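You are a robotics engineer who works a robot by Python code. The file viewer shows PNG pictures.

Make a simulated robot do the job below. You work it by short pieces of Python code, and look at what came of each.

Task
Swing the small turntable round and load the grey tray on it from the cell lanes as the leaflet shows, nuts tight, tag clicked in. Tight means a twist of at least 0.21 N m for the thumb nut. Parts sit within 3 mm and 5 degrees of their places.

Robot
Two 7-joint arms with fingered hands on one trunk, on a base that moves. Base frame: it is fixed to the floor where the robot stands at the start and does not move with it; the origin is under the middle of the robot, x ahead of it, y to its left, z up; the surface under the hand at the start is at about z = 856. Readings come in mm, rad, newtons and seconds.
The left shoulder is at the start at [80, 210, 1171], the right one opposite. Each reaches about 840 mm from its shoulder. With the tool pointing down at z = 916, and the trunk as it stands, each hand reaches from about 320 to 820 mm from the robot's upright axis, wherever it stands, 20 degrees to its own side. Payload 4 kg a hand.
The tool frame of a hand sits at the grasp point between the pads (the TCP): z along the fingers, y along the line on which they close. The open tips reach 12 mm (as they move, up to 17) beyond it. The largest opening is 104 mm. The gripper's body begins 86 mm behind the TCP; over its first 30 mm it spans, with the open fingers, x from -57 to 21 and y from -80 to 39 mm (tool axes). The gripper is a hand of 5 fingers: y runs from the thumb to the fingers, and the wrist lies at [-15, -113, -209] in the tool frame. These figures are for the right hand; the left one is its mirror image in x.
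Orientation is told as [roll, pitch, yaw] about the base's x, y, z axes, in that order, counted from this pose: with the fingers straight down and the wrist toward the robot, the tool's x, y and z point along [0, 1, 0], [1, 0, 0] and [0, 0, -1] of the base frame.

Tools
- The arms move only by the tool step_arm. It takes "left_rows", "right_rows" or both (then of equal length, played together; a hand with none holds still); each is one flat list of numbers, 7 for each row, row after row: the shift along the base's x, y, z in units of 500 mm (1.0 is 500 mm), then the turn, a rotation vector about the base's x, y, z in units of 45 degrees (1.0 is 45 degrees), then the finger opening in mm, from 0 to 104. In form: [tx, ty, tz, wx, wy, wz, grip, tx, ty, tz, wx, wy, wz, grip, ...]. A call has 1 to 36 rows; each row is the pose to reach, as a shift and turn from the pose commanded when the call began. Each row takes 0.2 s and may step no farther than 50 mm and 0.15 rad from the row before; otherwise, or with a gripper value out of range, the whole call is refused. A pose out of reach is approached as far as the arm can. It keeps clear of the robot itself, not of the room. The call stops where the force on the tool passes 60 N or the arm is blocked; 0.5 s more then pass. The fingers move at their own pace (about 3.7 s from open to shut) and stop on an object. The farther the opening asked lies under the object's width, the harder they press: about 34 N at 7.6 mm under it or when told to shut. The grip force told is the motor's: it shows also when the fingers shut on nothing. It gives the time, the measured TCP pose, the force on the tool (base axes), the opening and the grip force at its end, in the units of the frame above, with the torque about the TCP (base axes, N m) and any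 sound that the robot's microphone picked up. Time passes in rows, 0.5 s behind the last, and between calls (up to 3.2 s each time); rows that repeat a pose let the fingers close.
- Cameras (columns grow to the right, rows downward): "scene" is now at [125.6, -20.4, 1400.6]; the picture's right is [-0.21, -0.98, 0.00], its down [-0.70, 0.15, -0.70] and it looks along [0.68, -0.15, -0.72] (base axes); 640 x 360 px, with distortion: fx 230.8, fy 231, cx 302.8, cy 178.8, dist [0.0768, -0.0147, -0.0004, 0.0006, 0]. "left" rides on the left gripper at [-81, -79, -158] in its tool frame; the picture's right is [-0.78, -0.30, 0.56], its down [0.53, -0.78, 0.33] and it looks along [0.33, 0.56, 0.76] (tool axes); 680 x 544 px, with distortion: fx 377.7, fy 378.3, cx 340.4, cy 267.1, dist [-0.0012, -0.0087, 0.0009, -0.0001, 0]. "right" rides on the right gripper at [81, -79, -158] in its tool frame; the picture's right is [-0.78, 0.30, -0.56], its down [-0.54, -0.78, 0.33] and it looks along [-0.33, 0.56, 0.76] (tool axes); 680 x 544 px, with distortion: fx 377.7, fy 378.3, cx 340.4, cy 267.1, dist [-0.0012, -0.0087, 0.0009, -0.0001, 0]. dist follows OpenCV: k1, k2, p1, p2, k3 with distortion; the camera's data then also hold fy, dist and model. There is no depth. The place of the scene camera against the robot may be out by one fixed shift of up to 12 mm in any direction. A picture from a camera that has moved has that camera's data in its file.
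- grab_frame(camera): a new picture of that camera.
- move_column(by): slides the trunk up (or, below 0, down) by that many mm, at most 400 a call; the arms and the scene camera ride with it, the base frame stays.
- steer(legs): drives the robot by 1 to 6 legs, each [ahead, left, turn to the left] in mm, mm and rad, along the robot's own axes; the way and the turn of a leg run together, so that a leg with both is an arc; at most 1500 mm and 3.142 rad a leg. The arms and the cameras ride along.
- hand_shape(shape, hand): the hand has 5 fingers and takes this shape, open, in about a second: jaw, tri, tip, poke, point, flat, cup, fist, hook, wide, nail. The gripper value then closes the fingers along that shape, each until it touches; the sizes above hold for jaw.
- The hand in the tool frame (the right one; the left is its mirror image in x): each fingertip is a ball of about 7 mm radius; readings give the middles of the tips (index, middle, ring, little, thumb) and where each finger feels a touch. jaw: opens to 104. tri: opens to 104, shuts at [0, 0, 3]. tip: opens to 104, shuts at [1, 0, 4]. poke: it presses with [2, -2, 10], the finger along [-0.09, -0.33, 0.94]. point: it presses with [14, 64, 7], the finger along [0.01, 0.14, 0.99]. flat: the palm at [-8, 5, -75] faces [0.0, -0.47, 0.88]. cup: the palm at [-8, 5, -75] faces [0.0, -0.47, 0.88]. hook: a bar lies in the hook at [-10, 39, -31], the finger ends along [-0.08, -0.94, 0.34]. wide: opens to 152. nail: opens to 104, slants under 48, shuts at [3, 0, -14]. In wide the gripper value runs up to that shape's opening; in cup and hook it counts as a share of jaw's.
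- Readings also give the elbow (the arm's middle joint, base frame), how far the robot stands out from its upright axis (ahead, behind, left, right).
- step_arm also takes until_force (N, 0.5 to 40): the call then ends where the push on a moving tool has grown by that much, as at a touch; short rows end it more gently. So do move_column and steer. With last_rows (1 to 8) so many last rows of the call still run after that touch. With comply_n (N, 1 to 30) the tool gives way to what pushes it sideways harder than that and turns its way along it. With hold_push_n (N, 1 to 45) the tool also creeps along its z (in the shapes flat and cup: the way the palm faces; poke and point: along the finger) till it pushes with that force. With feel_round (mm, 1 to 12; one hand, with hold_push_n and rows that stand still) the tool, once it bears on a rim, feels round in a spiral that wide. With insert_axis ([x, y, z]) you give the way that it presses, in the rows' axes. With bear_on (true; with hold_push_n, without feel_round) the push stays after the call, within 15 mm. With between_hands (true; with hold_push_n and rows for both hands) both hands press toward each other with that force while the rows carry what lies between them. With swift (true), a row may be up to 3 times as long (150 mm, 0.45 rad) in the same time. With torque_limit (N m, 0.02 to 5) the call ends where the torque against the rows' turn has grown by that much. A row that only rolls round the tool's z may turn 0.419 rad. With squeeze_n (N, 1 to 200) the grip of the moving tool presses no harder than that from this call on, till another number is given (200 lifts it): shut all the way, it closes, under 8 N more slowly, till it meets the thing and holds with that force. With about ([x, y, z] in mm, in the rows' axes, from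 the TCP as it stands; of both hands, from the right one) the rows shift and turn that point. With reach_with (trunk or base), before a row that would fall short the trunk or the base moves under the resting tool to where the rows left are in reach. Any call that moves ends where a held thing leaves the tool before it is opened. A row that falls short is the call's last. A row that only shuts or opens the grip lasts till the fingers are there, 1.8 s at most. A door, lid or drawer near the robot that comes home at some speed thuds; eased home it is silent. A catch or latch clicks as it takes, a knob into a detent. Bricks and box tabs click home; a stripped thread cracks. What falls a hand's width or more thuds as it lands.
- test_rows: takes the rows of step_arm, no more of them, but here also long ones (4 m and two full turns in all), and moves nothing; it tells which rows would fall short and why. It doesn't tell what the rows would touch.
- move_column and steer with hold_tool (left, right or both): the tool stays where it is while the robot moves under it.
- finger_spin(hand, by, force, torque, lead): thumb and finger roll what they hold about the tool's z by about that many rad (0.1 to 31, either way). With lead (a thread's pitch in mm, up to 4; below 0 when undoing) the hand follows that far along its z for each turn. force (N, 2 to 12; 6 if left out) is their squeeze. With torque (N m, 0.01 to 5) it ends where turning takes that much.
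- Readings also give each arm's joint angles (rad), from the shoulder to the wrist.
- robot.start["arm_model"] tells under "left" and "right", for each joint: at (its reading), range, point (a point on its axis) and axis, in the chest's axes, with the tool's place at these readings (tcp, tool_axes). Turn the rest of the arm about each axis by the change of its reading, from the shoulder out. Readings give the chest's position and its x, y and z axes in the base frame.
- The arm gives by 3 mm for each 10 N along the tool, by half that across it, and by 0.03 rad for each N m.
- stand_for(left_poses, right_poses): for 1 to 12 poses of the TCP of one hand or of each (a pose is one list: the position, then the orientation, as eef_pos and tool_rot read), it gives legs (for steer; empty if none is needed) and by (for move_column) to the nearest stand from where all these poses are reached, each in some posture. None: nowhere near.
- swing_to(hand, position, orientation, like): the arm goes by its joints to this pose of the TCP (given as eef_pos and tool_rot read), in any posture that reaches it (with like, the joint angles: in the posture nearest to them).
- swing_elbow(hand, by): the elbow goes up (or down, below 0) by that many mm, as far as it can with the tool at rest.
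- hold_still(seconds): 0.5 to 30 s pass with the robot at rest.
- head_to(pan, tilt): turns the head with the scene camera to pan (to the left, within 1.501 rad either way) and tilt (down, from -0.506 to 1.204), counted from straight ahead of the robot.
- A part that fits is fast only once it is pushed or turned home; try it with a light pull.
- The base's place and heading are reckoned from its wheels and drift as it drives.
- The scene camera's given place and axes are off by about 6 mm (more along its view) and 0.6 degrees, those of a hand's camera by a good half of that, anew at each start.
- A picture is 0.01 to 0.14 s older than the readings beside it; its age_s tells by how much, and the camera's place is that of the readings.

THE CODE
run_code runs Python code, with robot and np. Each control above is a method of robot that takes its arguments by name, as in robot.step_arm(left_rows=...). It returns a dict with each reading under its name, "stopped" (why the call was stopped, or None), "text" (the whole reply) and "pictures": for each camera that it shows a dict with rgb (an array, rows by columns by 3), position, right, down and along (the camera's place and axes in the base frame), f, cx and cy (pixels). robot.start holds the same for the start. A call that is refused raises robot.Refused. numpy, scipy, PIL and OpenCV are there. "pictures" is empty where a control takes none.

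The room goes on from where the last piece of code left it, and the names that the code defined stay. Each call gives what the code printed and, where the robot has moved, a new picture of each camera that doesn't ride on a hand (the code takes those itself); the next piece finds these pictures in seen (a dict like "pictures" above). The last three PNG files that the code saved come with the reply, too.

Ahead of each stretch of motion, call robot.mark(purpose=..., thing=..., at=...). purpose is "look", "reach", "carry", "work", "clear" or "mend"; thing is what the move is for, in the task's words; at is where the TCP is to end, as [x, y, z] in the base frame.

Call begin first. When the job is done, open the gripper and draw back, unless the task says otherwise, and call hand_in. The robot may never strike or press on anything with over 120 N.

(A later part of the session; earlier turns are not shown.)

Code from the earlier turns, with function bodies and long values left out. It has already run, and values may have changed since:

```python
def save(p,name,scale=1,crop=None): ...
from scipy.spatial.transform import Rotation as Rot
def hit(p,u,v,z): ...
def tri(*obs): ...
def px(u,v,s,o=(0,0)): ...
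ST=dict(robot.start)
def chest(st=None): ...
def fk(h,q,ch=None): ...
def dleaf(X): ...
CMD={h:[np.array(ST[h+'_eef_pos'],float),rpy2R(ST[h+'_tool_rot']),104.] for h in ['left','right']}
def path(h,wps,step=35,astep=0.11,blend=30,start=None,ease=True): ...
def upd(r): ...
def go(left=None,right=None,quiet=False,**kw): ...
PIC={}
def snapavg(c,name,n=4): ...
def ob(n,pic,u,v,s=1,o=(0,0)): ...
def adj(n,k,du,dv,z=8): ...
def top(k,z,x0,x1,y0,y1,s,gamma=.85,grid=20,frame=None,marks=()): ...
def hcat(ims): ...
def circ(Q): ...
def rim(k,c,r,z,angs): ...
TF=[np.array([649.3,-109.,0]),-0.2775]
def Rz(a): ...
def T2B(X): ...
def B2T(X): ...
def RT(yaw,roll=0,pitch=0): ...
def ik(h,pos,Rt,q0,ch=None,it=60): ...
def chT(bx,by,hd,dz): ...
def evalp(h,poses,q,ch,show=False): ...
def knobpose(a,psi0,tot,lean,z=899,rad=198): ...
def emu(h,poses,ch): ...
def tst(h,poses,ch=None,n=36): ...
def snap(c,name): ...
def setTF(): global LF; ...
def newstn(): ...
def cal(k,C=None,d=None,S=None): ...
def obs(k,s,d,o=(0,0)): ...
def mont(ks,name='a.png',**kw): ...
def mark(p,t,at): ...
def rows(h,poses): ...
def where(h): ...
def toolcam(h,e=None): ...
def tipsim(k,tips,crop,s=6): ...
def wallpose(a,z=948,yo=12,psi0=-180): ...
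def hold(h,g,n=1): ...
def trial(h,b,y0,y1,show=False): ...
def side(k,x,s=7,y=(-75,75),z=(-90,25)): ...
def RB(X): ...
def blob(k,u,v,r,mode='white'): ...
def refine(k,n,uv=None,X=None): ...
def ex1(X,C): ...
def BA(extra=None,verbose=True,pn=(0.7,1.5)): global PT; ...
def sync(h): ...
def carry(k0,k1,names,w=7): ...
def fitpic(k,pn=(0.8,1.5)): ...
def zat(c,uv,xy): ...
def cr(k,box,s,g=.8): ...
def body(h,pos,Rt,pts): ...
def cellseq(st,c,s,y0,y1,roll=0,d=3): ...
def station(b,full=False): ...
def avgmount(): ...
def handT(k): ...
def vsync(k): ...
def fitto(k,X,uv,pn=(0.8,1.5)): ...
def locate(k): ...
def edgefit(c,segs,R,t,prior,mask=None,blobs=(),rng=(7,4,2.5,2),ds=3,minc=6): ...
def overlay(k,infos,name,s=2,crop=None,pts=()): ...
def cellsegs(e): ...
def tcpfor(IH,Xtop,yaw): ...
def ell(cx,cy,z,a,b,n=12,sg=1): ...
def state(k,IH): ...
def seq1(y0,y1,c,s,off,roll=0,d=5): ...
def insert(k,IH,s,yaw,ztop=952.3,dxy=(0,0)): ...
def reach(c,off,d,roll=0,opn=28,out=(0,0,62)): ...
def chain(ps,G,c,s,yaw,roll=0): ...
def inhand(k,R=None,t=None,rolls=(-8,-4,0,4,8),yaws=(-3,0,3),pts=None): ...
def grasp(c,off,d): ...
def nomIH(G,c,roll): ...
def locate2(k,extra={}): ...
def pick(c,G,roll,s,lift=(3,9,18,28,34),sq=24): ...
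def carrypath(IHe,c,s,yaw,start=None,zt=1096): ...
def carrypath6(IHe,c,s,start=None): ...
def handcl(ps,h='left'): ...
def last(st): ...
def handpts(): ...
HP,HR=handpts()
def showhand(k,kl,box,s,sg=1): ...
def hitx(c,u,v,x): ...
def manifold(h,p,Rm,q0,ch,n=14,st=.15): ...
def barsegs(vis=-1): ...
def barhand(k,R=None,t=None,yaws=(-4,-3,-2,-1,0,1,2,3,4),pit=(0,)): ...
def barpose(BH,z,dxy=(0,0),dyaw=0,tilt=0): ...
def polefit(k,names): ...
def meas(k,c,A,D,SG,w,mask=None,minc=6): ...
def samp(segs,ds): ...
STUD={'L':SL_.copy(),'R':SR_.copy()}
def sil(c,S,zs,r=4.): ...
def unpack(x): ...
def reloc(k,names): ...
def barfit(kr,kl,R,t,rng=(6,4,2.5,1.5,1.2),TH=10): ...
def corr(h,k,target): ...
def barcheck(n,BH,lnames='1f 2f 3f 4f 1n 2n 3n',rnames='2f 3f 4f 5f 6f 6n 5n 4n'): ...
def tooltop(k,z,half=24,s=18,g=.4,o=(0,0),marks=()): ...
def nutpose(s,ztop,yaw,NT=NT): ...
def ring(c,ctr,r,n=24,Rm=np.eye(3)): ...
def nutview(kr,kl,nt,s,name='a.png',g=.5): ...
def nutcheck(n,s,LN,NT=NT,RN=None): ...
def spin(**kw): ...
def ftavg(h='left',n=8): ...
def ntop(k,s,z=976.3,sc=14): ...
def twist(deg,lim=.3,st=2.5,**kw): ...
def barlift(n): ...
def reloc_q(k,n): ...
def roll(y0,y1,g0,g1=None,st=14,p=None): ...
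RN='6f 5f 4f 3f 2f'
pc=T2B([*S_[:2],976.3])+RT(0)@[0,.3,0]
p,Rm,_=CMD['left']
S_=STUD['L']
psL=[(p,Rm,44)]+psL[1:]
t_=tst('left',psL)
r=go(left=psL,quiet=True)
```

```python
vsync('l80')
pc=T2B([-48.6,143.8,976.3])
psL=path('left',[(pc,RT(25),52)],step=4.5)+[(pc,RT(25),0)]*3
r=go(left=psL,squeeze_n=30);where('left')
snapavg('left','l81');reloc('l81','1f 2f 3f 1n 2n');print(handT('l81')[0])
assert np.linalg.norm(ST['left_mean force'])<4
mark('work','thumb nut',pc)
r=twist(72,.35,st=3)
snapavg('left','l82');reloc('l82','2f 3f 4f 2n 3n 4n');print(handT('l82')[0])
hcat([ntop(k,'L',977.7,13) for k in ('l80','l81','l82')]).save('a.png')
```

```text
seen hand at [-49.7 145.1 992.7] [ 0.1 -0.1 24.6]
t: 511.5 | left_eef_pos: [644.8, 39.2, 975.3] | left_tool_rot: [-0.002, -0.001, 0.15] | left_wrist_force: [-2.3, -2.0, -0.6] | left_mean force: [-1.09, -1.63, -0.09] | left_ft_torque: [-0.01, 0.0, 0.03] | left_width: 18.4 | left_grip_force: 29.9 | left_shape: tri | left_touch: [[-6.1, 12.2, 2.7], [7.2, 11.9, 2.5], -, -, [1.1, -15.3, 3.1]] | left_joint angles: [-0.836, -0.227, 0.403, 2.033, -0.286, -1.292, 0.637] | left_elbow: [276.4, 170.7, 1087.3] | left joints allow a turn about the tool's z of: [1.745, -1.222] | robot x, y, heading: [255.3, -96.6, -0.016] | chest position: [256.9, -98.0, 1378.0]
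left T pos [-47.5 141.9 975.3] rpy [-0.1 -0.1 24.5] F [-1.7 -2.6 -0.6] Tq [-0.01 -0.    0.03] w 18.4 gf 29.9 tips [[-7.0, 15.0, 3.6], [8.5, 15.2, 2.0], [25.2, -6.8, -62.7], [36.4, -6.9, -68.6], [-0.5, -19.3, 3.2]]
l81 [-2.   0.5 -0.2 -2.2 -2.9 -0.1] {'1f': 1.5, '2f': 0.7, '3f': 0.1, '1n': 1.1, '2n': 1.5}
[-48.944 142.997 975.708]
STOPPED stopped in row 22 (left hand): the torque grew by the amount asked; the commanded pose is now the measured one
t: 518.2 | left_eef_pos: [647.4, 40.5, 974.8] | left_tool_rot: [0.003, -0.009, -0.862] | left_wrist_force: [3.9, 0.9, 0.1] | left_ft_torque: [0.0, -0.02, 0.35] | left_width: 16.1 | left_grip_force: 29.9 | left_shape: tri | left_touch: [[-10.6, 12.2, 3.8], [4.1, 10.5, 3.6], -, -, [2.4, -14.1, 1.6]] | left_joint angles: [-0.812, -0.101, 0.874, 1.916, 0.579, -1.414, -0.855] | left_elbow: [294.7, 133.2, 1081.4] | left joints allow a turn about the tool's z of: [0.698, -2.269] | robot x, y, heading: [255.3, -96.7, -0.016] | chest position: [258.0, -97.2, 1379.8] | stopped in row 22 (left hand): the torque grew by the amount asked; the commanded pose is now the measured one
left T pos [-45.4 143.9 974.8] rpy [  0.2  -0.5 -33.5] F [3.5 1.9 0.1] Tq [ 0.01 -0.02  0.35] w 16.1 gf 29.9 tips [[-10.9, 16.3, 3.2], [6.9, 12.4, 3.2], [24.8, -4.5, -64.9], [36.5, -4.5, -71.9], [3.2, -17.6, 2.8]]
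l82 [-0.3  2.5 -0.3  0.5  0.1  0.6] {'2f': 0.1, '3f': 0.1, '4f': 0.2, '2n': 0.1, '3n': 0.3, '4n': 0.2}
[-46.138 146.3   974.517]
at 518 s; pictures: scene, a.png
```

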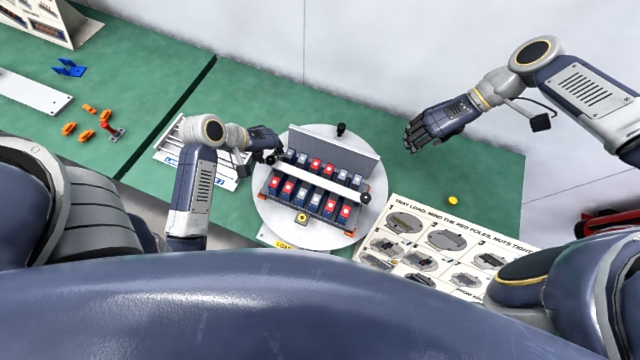

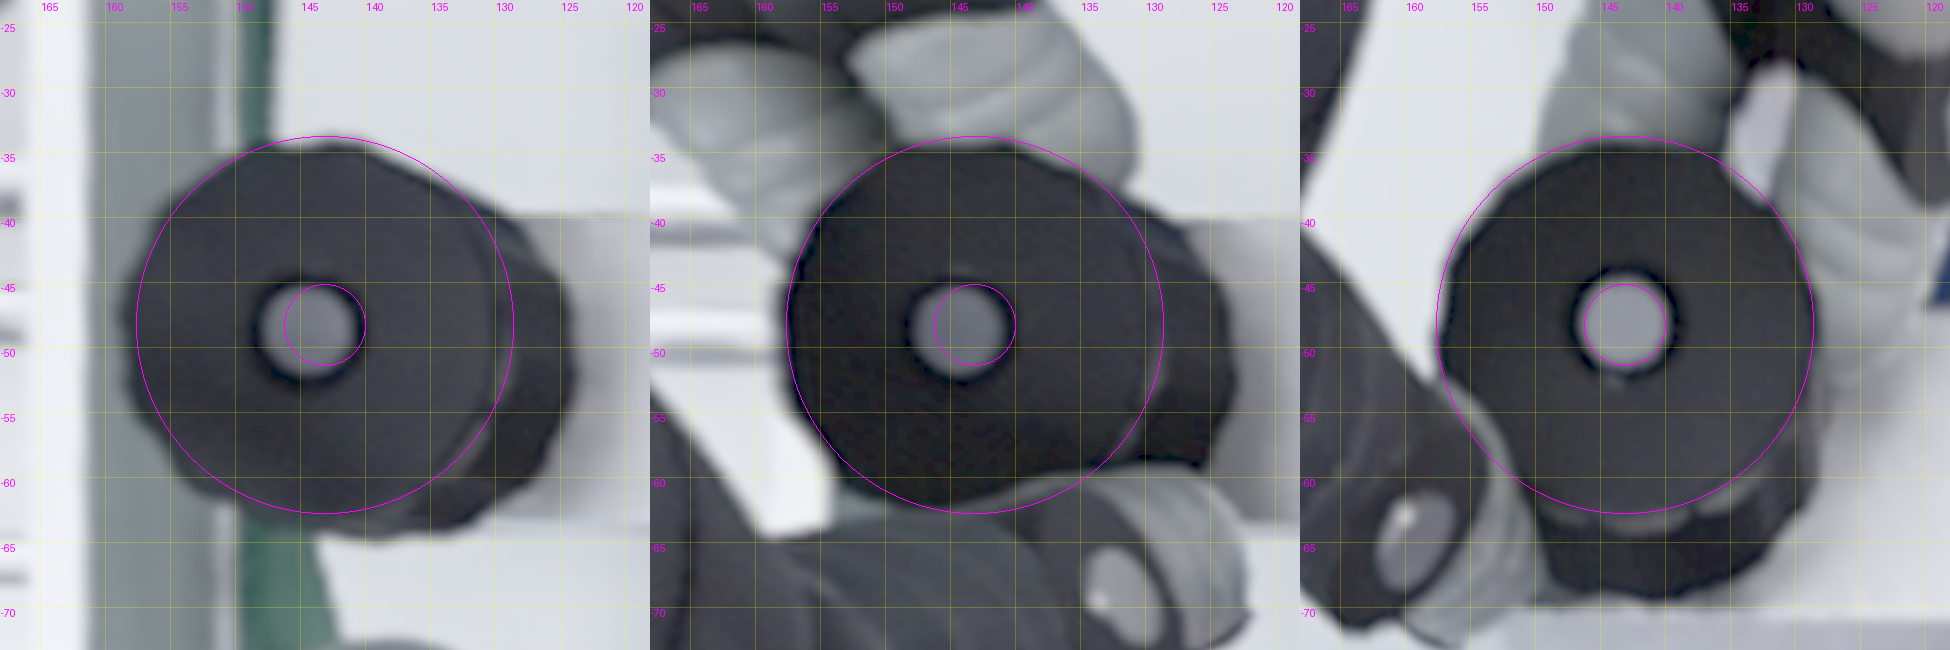

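```python
c=cal('l62b');SK=hit(c,*px(1063,320,2),885.7);print('socket',SK,tri((c,*px(1063,320,2)),(cal('r58'),*px(268,364,2))))
hcat([cr('l62b',(300,0,340,40),16,.7),cr('r53',(180,455,260,535),8,.6),cr('l62b',(490,120,580,210),7,.7)]).save('a.png')
HS=np.array([(0,24,4,8),(2,34,-16,9),(5,42,-38,10),(10,25,-82,12),(7,34,-60,10),(0,-25,3,8.5),(1,-35,-22,10),(2,-40,-40,11),(3,-44,-58,14),(3,-40,-90,21),(-10,28,-36,10),(-9,6,-32,9),(-27,22,-42,10),(-42,15,-52,9),(-45,10,-85,13),(81,-79,-165,30)],float)
def boxd(X,lo,hi): return np.linalg.norm(np.maximum(0,np.maximum(np.array(lo)-X,X-np.array(hi))),axis=1)
def traycl(p,Rm):
    X=np.array([B2T(q) for q in p+HS[:,:3]@Rm.T]);d=np.minimum(boxd(X,(-123.5,-130,860),(26,123,954)),boxd(X,(-131,-163,857),(33,156,895)))-HS[:,3];return round(d.min(),1),d.argmin()
def RL(yaw,lean): return RT(yaw)@Rot.from_euler('y',lean,degrees=True).as_matrix()
qR=ST['right_joint angles'];ch=chest();sync('right')
print((Rz(-TF[1])@RL(270,15)@[0,0,-100]).round())
for dz in (-80,-120):
 ch2=(ch[0]+[0,0,dz],ch[1]);st=(CMD['right'][0]+[0,0,dz+60],CMD['right'][1],55)
 for lean in (0,15):
  for yw in (130,150,170):
    ps=path('right',[(T2B([126,-441,930]),RL(yw,lean)),(T2B([126,-441,815]),RL(yw,lean))],start=st);o=evalp('right',ps,qR,ch2);print(dz,lean,'pick',yw,np.round(o[:3],3),o[3].round(2))
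  ps2=path('right',[(T2B([126,-441,1020]),RL(170,lean)),(T2B([60,-100,1040]),RL(200,lean)),(T2B([-150,-3,1020]),RL(270,lean)),(T2B([-150,-3,895]),RL(270,lean))],start=ps[-1]);o=evalp('right',ps2,o[3],ch2);print('   place',np.round(o[:3],3),traycl(*ps2[-1][:2]));evalp('right',ps2[-1:],o[3],ch2,True)
```

```text
socket [-151.216   -0.94   885.7  ] (array([-150.399,   -2.377,  883.151]), array([0.728, 0.728]))
[-26.   0.  97.]
-80 0 pick 130 [52.874  0.     0.196] [ 0.87  1.11 -1.82  0.23  2.01 -1.64 -2.69]
-80 0 pick 150 [63.759  0.     0.034] [ 0.74  1.11 -1.91  0.14  1.96 -1.71 -2.97]
-80 0 pick 170 [35.466  0.1    0.   ] [ 0.84  1.17 -2.01  0.45  1.83 -1.65 -3.  ]
   place [61.757  0.037  0.   ] (np.float64(9.5), np.int64(8))
[-150.   -3.  895.] cl 128 29 e 0.0 [-0.47  1.45 -2.16  1.35  1.89 -1.54 -2.7 ] elb [ -20.  -91. 1274.] wr [-165.  111. 1104.]
-80 15 pick 130 [64.015  0.046  0.   ] [ 0.67  1.09 -1.97  0.03  2.07 -1.73 -2.57]
-80 15 pick 150 [68.1    0.026  0.   ] [ 0.58  1.09 -2.08  0.03  2.   -1.74 -2.81]
-80 15 pick 170 [79.103  0.     0.059] [ 0.6   1.12 -2.14  0.24  1.86 -1.68 -2.94]
   place [62.323  0.     0.115] (np.float64(9.7), np.int64(5))
[-150.   -3.  895.] cl 130 29 e 0.0 [-0.64  1.49 -2.27  1.36  1.87 -1.52 -2.45] elb [ -57.  -51. 1289.] wr [-219.  111. 1093.]
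-120 0 pick 130 [36.51   0.     0.259] [ 0.99  1.2  -1.85  0.47  2.02 -1.65 -2.56]
-120 0 pick 150 [53.472  0.     0.169] [ 0.88  1.23 -1.97  0.42  2.   -1.71 -2.83]
-120 0 pick 170 [34.611  0.015  0.   ] [ 0.88  1.17 -1.72  0.53  1.57 -1.79 -3.  ]
   place [44.099  0.     0.   ] (np.float64(9.5), np.int64(8))
[-150.   -3.  895.] cl 128 29 e 0.0 [-0.47  1.59 -2.19  1.43  2.01 -1.54 -2.7 ] elb [ -21.  -89. 1277.] wr [-165.  111. 1104.]
-120 15 pick 130 [46.379  0.001  0.006] [ 0.67  1.15 -2.03  0.04  2.13 -1.82 -2.56]
-120 15 pick 150 [60.862  0.     0.141] [ 0.67  1.2  -2.15  0.23  2.06 -1.77 -2.72]
-120 15 pick 170 [76.87   0.     0.162] [ 0.7   1.26 -2.2   0.49  1.92 -1.69 -2.84]
   place [62.323  0.     0.126] (np.float64(9.7), np.int64(5))
[-150.   -3.  895.] cl 130 29 e 0.0 [-0.63  1.6  -2.25  1.44  1.95 -1.56 -2.44] elb [ -54.  -55. 1282.] wr [-219.  111. 1093.]
at 518 s; pictures: a.png
```

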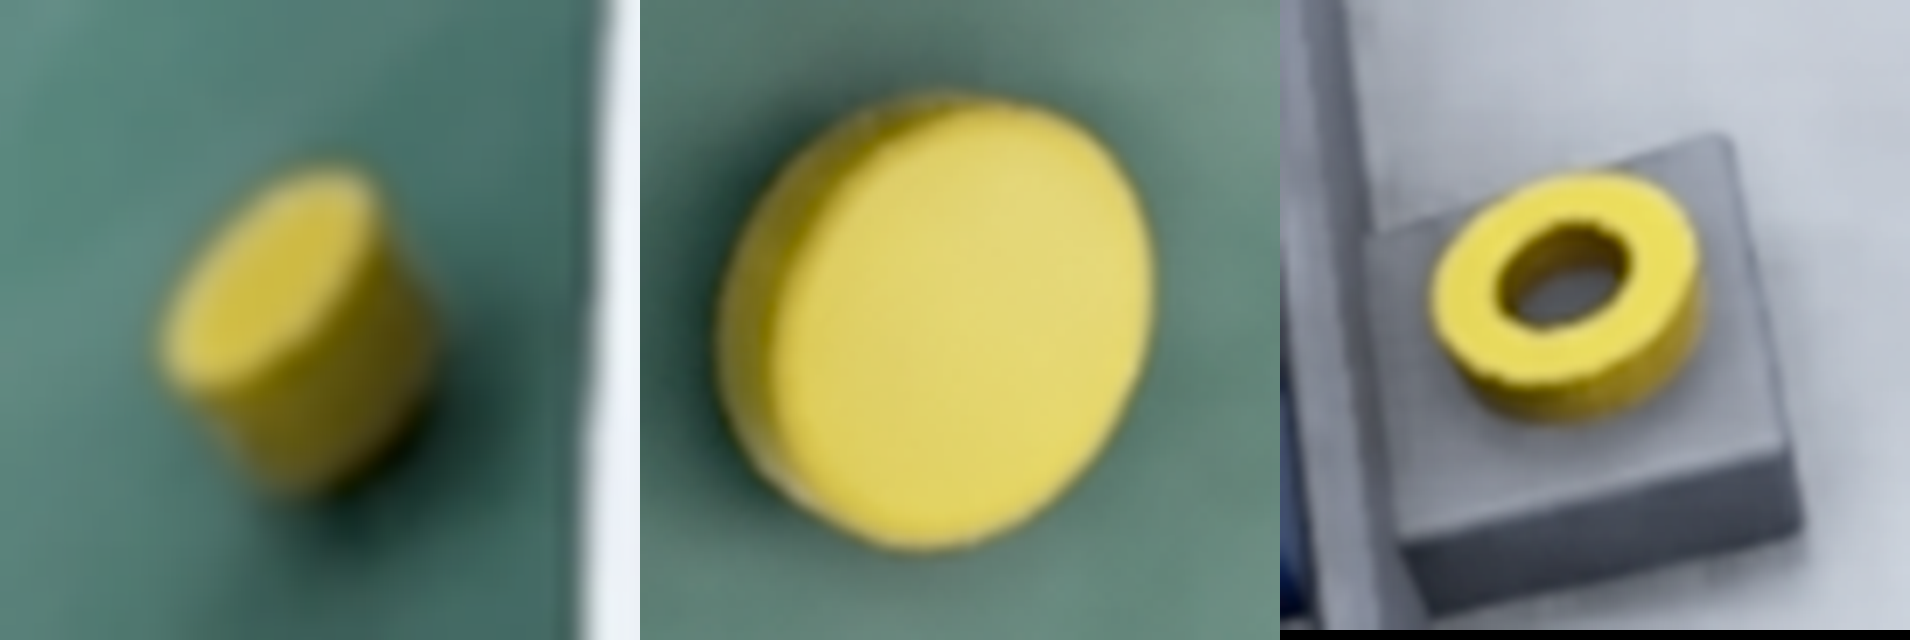

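```python
LEAN=10;PP=np.array([.4,-.8,3.4])
def tagpose(X,yaw,g,PP_=None): Rr=RL(yaw,LEAN);return T2B(X)-Rr@(PP if PP_ is None else PP_),Rr,g
D=np.array([0,0,-120.]);ch2=(ch[0]+D,ch[1])
psR=path('right',[(T2B([126,-400,1040]),RL(152,8),70),tagpose([126,-440.7,1000],160,90)],step=14,astep=.05,blend=30)
ps1=path('right',[tagpose([126,-440.7,812],160,54)],start=(psR[-1][0]+D,psR[-1][1],90),step=12)
ps2=path('right',[tagpose([126,-438,900],160,0),tagpose([110,-380,1030],160,0),tagpose([20,-90,1045],195,0),tagpose([-160,-3,1020],270,0),tagpose([-152,-3,930],270,0),tagpose([-150,-3,892],270,0)],start=ps1[-1],blend=40)
print(tst('right',psR),evalp('right',psR,qR,ch))
o=evalp('right',ps1+ps2,evalp('right',psR,qR,ch)[3],ch2);print(o)
print(tst('right',psR[::3]+[(p-D,R_,g) for p,R_,g in ps1[-1:]+ps2[::2]+ps2[-1:]]))
p,Rm,_=CMD['left'];p=p+Rz(TF[1])@[-2.5,-2,0]
psL=[(p,Rm,46)]+path('left',[(p+[0,0,28],RT(-32),52,9),(T2B([-20,370,1065]),RT(-45),60)],start=(p,Rm,46),step=22,blend=20)
print(len(psL),len(psR),tst('left',psL));evalp('left',psL[::3]+psL[-1:],ST['left_joint angles'],ch,True)
```

```text
every row is in reach (np.float64(124.9730906136565), np.float64(8.627533328687441e-07), np.float64(0.20687409259898226), array([ 0.85 ,  1.42 , -2.133,  0.663,  2.036, -1.772, -2.715]))
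(np.float64(42.28207269231214), np.float64(4.840487079967229e-06), np.float64(0.16932113350475175), array([-0.569,  1.597, -2.222,  1.448,  1.958, -1.55 , -2.516]))
every row is in reach
16 17 every row is in reach
[-48. 142. 975.] cl 299 29 e 0.0 [-0.82 -0.1   0.87  1.91  0.57 -1.41 -0.85] elb [-408.  138. 1083.] wr [-136.  218. 1183.]
[-48. 144. 996.] cl 300 29 e 0.0 [-0.81 -0.05  0.89  1.96  0.54 -1.5  -0.82] elb [-395.  129. 1081.] wr [-136.  217. 1205.]
[ -42.  192. 1016.] cl 329 11 e 0.0 [-0.66  0.2   1.04  1.9   0.45 -1.77 -1.12] elb [-325.   93. 1084.] wr [-126.  269. 1226.]
[ -34.  255. 1034.] cl 298 11 e 0.0 [-0.35  0.47  1.02  1.75  0.28 -1.98 -1.43] elb [-239.  100. 1107.] wr [-114.  337. 1243.]
[ -26.  318. 1051.] cl 391 11 e 0.0 [ 0.36  0.5   0.26  1.55  0.58 -1.98 -1.33] elb [-257.  198. 1108.] wr [-101.  405. 1260.]
[ -20.  370. 1065.] cl 432 9 e 0.0 [ 0.53  0.66  0.14  1.35  0.62 -2.   -1.42] elb [-243.  246. 1131.] wr [ -90.  461. 1274.]
[ -20.  370. 1065.] cl 437 9 e 0.0 [ 0.57  0.66  0.09  1.35  0.65 -1.99 -1.4 ] elb [-248.  250. 1130.] wr [ -90.  461. 1274.]
at 518 s; pictures: scene
```

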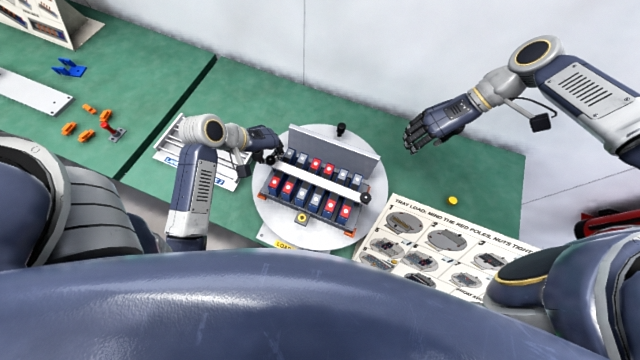

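```python
psL=[(p,Rm,46)]+path('left',[(p+[0,0,28],RT(-32),52,9),(T2B([-40,430,1065]),RT(-45),60)],start=(p,Rm,46),step=26,blend=20)
t_=tst('left',psL);assert 'every row' in t_,t_
mark('reach','tag',ps1[-1][0])
r=go(left=psL,right=psR,quiet=True);where('left');where('right');print(B2T(ST['left_elbow']),B2T(ST['right_elbow']))
assert not r['stopped']
snapavg('right','r83');snapavg('left','l83')
assert evalp('right',[(CMD['right'][0]+D,CMD['right'][1])],ST['right_joint angles'],ch2)[0]>40 and ST['left_elbow'][2]>1080
r=robot.move_column(by=-120);upd(r);print(r['stopped'])
r=robot.hand_shape(shape='tip',hand='right');upd(r);sync('left');sync('right');CMD['right'][2]=ST['right_width'];where('right');print(B2T(ST['right_elbow']))
snapavg('right','r84');snapavg('left','l84');hcat([cr('l84',(0,0,680,544),1.4),cr('r84',(0,0,680,544),1.4)]).save('a.png')
hcat([top(k,818.5,100,152,-467,-415,14,.7,5) for k in ('r83','r84')]).save('b.png');print(handT('r84')[0])
```

```text
left T pos [ -40.9  428.7 1064.4] rpy [ -0.2  -0.2 -45.8] F [-0.   0.1 -0.5] Tq [-0.02  0.01 -0.01] w 58.9 gf 0.1 tips [[-9.6, 36.1, 3.3], [8.3, 36.4, 2.6], [25.0, -6.5, -54.1], [37.4, -7.7, -62.0], [0.3, -38.6, 3.1]]
right T pos [ 126.2 -438.1 1002.1] rpy [ 10.   -0.1 159.9] F [-1.1 -0.5  0.3] Tq [ 0.02  0.03 -0.04] w 87.1 gf 0.0 tips [[7.0, 51.3, 3.9], [-11.3, 51.5, 3.8], [-26.5, 51.9, 0.4], [-42.6, 51.4, -16.2], [-0.2, -53.0, 3.1]]
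[-256.722  289.491 1150.   ] [ -26.26  -464.627 1325.   ]
None
right T pos [ 126.4 -437.7  882.9] rpy [ 10.   -0.1 159.9] F [0.6 0.1 0.5] Tq [ 0.02 -0.02 -0.02] w 96.8 gf 0.1 tips [[1.0, 57.4, 2.7], [-9.2, -2.8, -44.6], [-25.3, -6.9, -52.5], [-36.1, -10.3, -56.6], [-0.8, -58.9, 1.9]]
[ -28.186 -467.358 1205.6  ]
[ 125.459 -439.07   881.042]
at 529 s; pictures: scene, a.png, b.png
```

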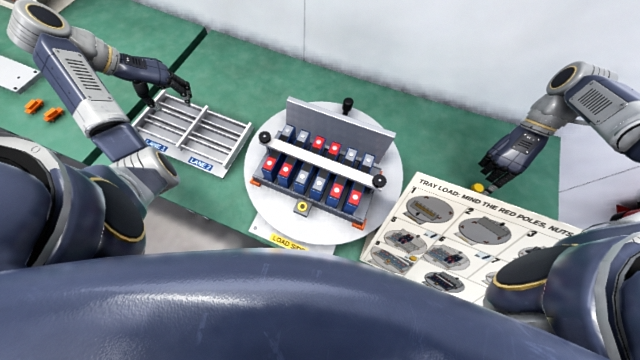

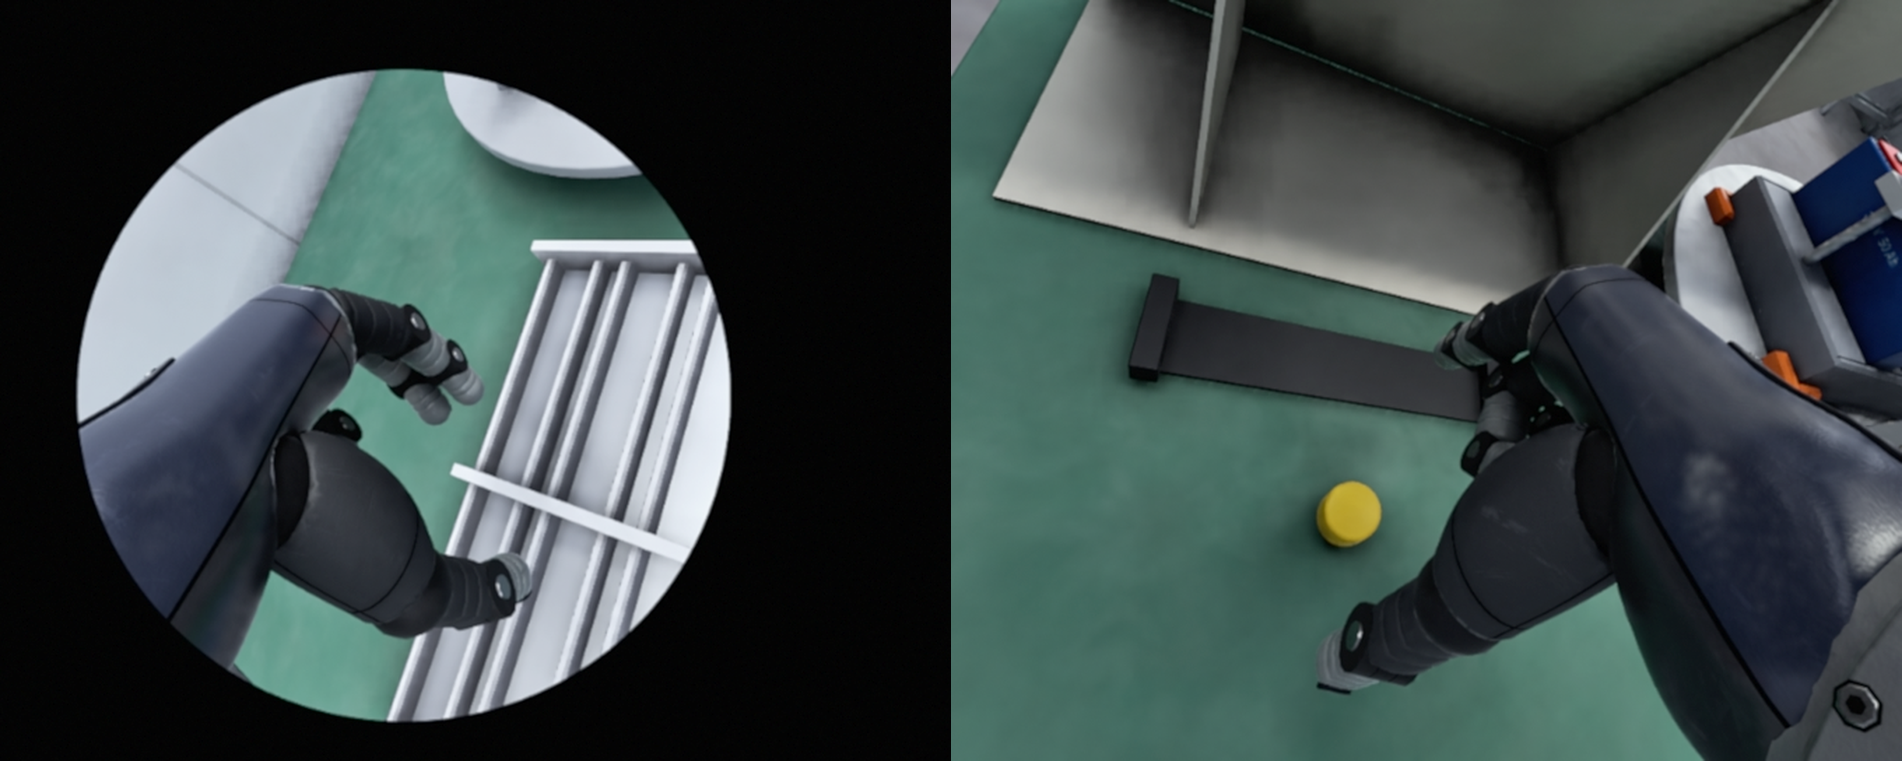

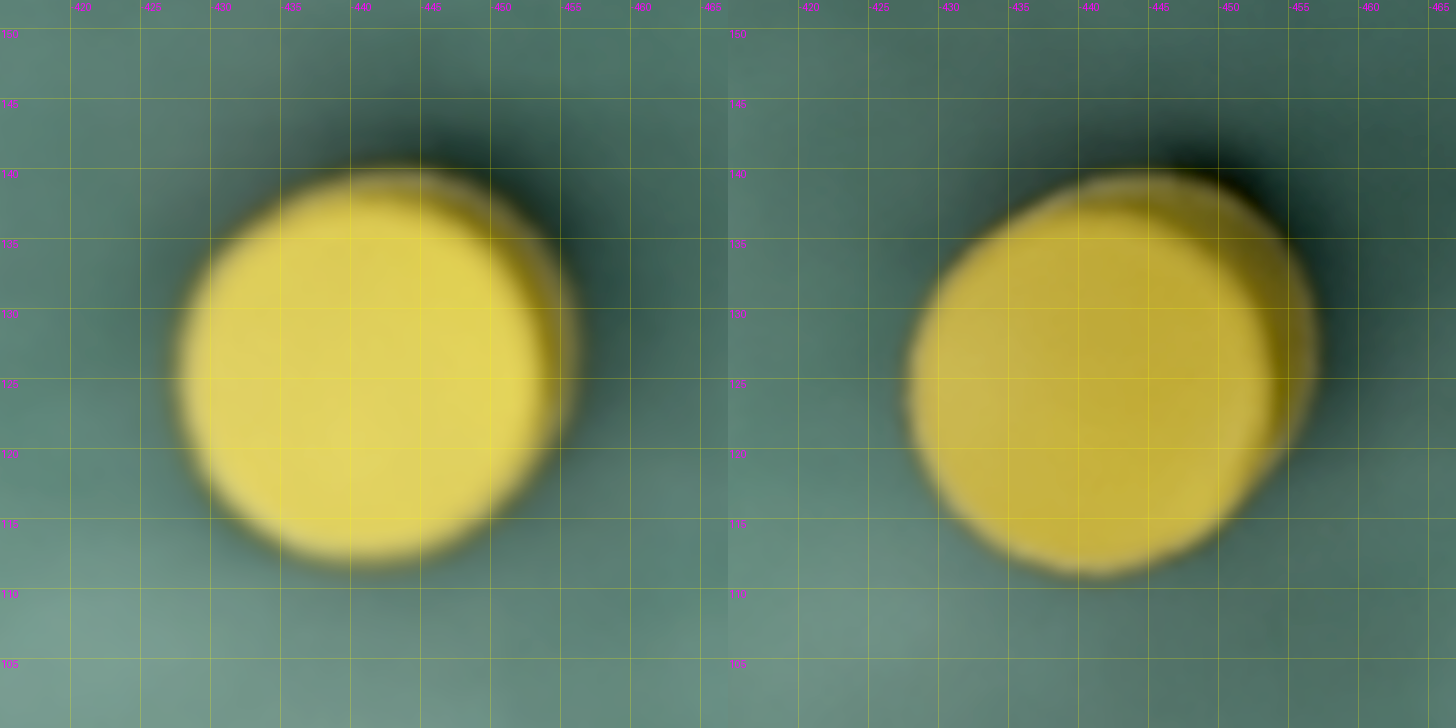

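```python
def camgap(q):
    p,Rm,pts,_=fk('left',np.array(q),chest());c=p+Rm@[-81,-79,-158];a,b=pts[3],pts[5];s=(c-a)@(b-a)/((b-a)@(b-a));return round(np.linalg.norm(c-a-s*(b-a)),1),round(s,2)
print(ST['left_joint angles'],camgap(ST['left_joint angles']),'earlier',camgap([-0.518,0.476,1.121,1.728,0.239,-1.953,-1.508]),camgap([0.237,1.302,-0.351,1.454,0.391,-2.018,0.278]));where('left')
snap('left','l85');snapavg('scene','s85');hcat([cr('l83',(0,0,680,544),.8),cr('l85',(0,0,680,544),.8),cr('s85',(0,0,220,200),4)]).save('a.png')
```

```text
[0.723, 0.766, 0.03, 1.171, 0.684, -2.007, -1.524] (np.float64(11.1), np.float64(0.62)) earlier (np.float64(14.7), np.float64(0.62)) (np.float64(113.9), np.float64(0.98))
left T pos [-40.7 429.3 945.9] rpy [ -0.2  -0.2 -45.8] F [ 0.2 -0.4 -0.3] Tq [ 0.01  0.03 -0.01] w 59.0 gf 0.0 tips [[-9.6, 36.1, 3.3], [8.3, 36.4, 2.6], [25.0, -6.5, -54.1], [37.4, -7.7, -62.0], [0.3, -38.6, 3.1]]
at 532 s; pictures: a.png
```

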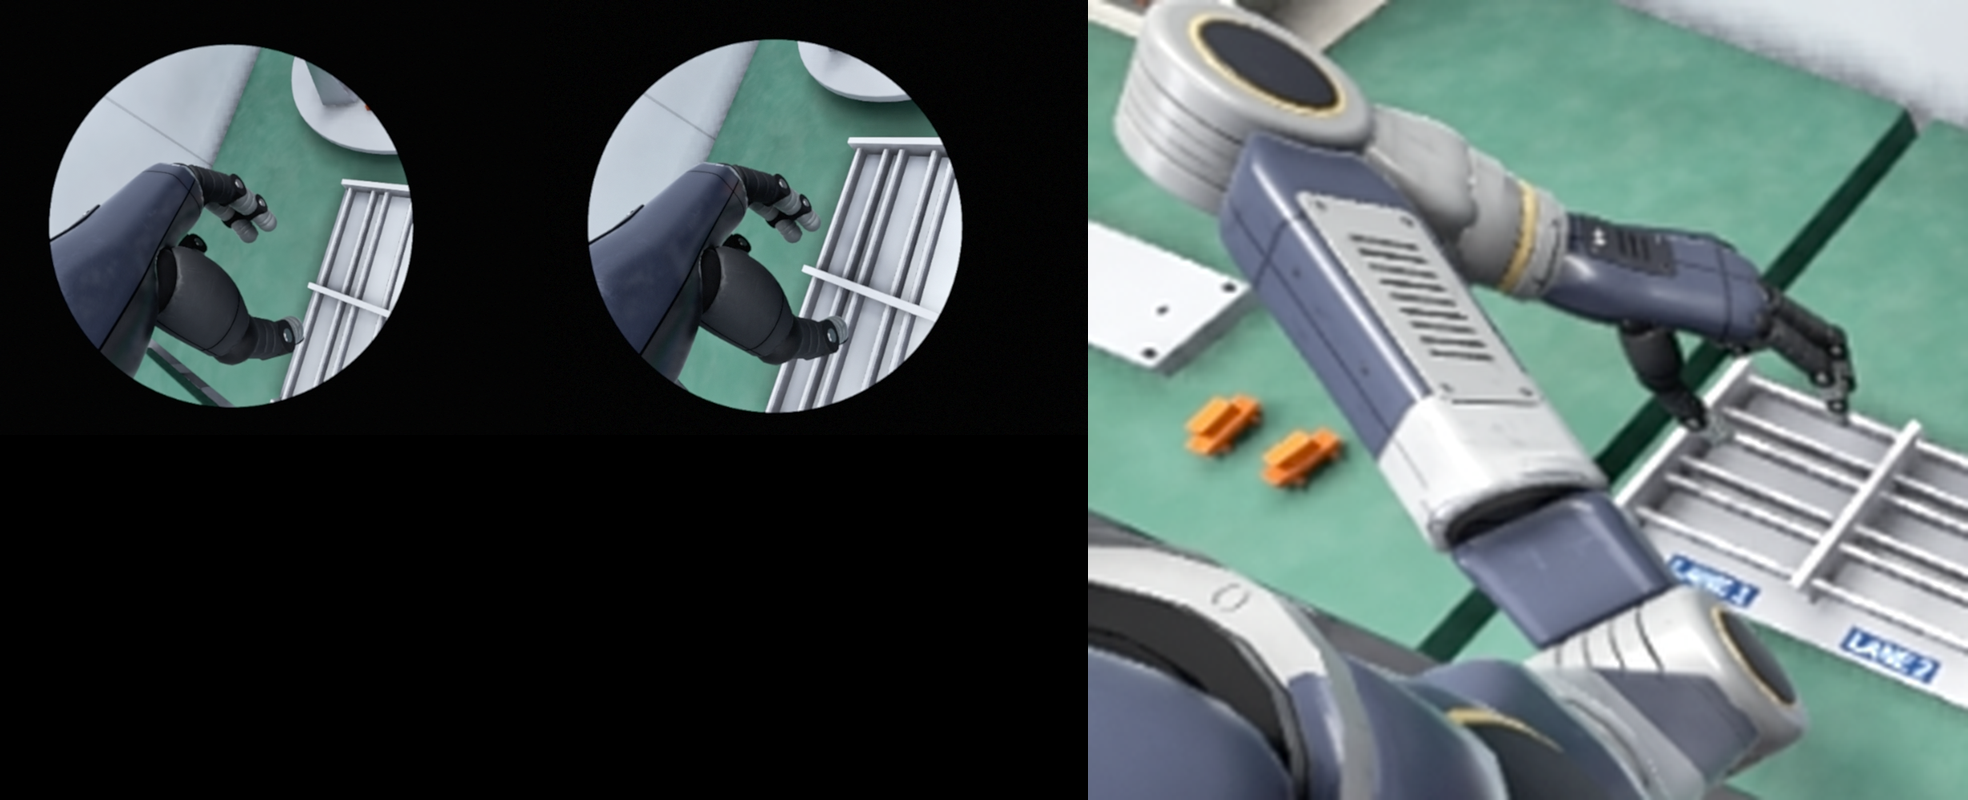

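```python
vsync('r84')
psR=path('right',[tagpose([124.1,-440.8,840],160,56)+(5,),tagpose([124.1,-440.8,812],160,54)+(6,)],blend=0)
pL=CMD['left'][0];psL=path('left',[(pL,RT(0),60)],astep=.065)
tR,tL=tst('right',psR),tst('left',psL);eR=evalp('right',psR,ST['right_joint angles'],chest());print(len(psR),len(psL),tR,tL,eR,camgap(evalp('left',psL,ST['left_joint angles'],chest())[3]))
assert 'every row' in tR and 'every row' in tL and eR[0]>30
r=go(left=psL,right=psR,quiet=True);where('right');print(B2T(ST['left_elbow']),camgap(ST['left_joint angles']))
snapavg('right','r86');p,Rm=handT('r86');pp=p+Rm@PP;print(pp)
hcat([cr('r86',(230,220,430,420),4,.7),top('r86',818.5,100,152,-467,-415,14,.7,5,marks=[(*pp[:2],13)])]).save('a.png')
```

```text
seen hand at [ 125.5 -439.1  881. ] [ 10.   -0.2 159.9]
14 14 every row is in reach every row is in reach (np.float64(65.98649006258789), np.float64(4.760285583072703e-06), np.float64(0.18445263348932528), array([ 0.759,  1.238, -2.086,  0.42 ,  1.939, -1.726, -2.818])) (np.float64(87.5), np.float64(0.76))
right T pos [ 124.8 -438.5  816.2] rpy [ 10.   -0.1 159.9] F [-0.2  0.   0. ] Tq [-0.01 -0.03  0.02] w 54.2 gf 0.1 tips [[0.1, 34.1, 4.2], [-8.9, -3.9, -46.9], [-25.4, -6.5, -55.2], [-36.4, -7.7, -61.9], [-0.1, -35.1, 2.8]]
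[-282.319  226.371  989.1  ] (np.float64(77.5), np.float64(0.72))
[ 124.946 -441.432  812.636]
at 538 s; pictures: scene, a.png
```

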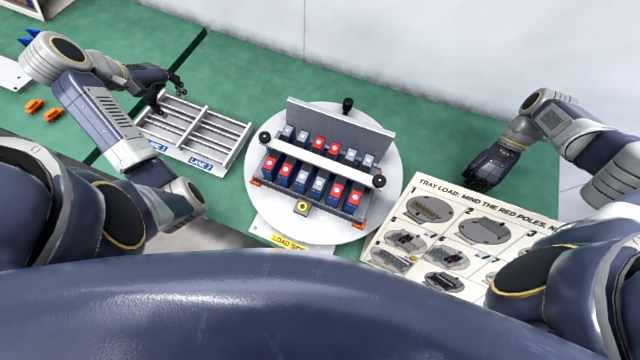

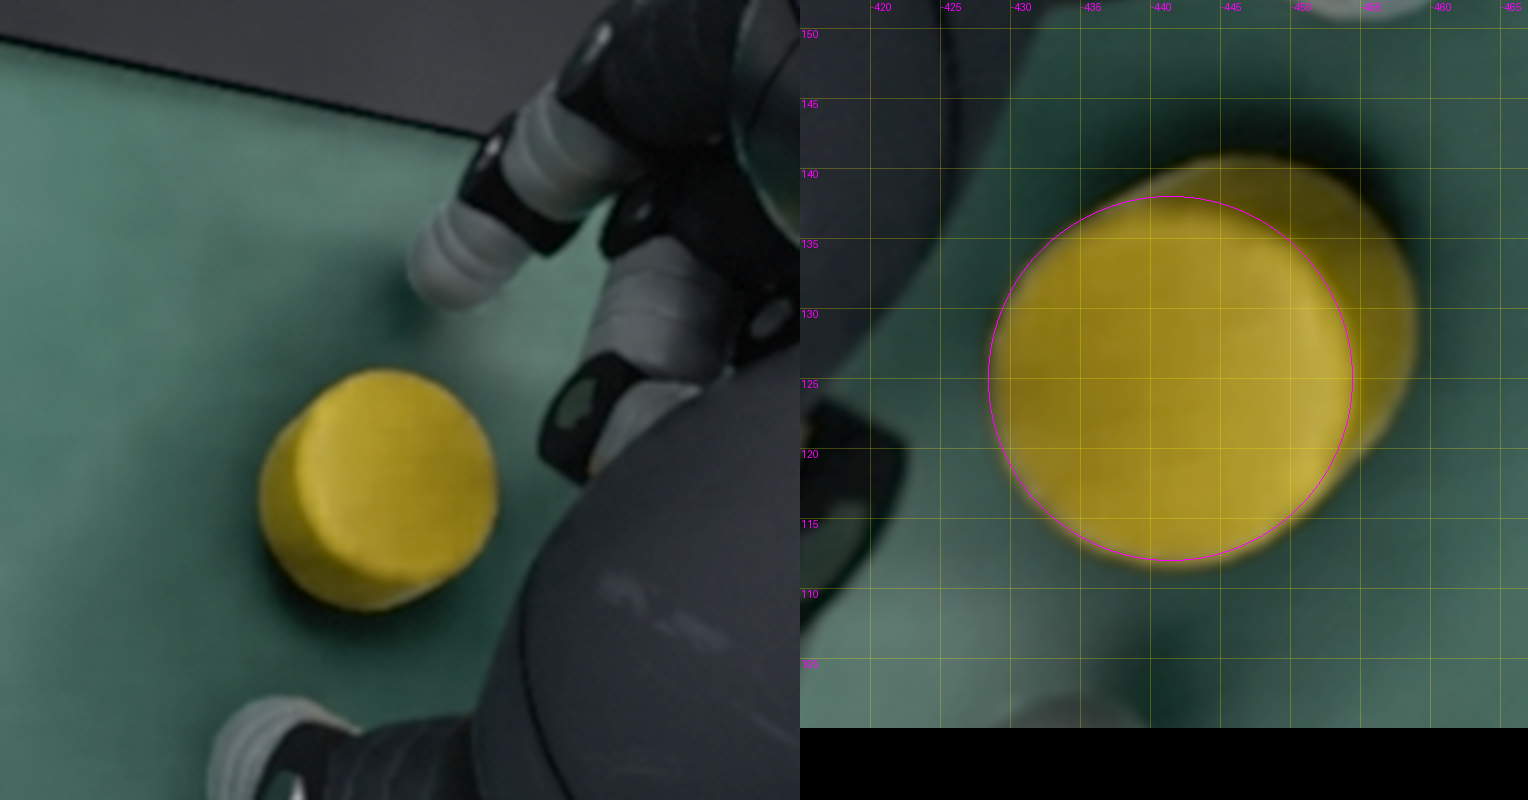

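```python
r=go(right=hold('right',0,2),squeeze_n=7,quiet=True);where('right');print(ST.get('right_touch'))
snapavg('right','r87');assert 16<ST['right_width']<26
p0,Rr,_=CMD['right']
psR=path('right',[(p0+[0,0,20],None,0,7),tagpose([126,-438,900],160,0)+(20,),tagpose([110,-380,1030],160,0),tagpose([20,-90,1045],195,0),tagpose([-158,-3,1015],270,0),tagpose([-158,-3,975],270,0)+(14,)],blend=35,step=32)
tR=tst('right',psR);eR=evalp('right',psR,ST['right_joint angles'],chest());print(len(psR),tR,eR,min(traycl(p,R_)[0] for p,R_,g in psR))
assert 'every row' in tR and eR[0]>30
mark('carry','tag',tagpose([-150.3,-2.8,892],270,0)[0])
r=go(right=psR);where('right')
snapavg('right','r88');save(PIC['r88'],'a.png',2);hcat([cr(k,(270,280,400,410),7,.7) for k in ('r87','r88')]).save('b.png')
```

```text
right T pos [ 124.9 -438.3  816.3] rpy [ 10.   -0.1 159.9] F [ 0.3 -0.4  0.1] Tq [ 0.02 -0.01  0.01] w 20.5 gf 7.6 tips [[0.9, 14.9, 3.2], [-9.6, -2.7, -53.3], [-25.5, -7.6, -61.9], [-36.5, -8.0, -67.2], [0.1, -20.2, 3.1]]
[[0.1, 9.8, 3.8], None, None, None, [0.2, -14.9, 2.8]]
36 every row is in reach (np.float64(43.533052461755375), np.float64(4.3090170990988666e-06), np.float64(0.13507215843891385), array([-0.524,  1.788, -2.103,  1.565,  2.085, -1.671, -2.486])) 32.3
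t: 548.8 | right_eef_pos: [498.0, -68.8, 980.4] | right_tool_rot: [0.173, 0.002, -1.851] | right_wrist_force: [-0.3, -0.4, -0.5] | right_ft_torque: [-0.01, 0.0, -0.01] | right_width: 19.2 | right_grip_force: 7.1 | right_shape: tip | right_touch: [[-0.2, 10.6, 3.6], -, -, -, [0.4, -15.4, 3.4]] | right_joint angles: [-0.466, 1.686, -1.969, 1.58, 1.976, -1.773, -2.417] | right_elbow: [607.6, -193.4, 1302.6] | right joints allow a turn about the tool's z of: [2.269, -0.873] | robot x, y, heading: [255.3, -96.6, -0.016] | chest position: [256.7, -95.4, 1260.4]
right T pos [-159.2   -2.1  980.4] rpy [  9.9   0.1 -90.2] F [-0.2 -0.5 -0.5] Tq [-0.01 -0.   -0.01] w 19.2 gf 7.1 tips [[0.9, 14.9, 3.2], [-8.4, -2.4, -58.3], [-25.8, -4.6, -66.3], [-36.7, -4.0, -71.4], [0.8, -20.3, 2.5]]
at 549 s; pictures: scene, a.png, b.png
```

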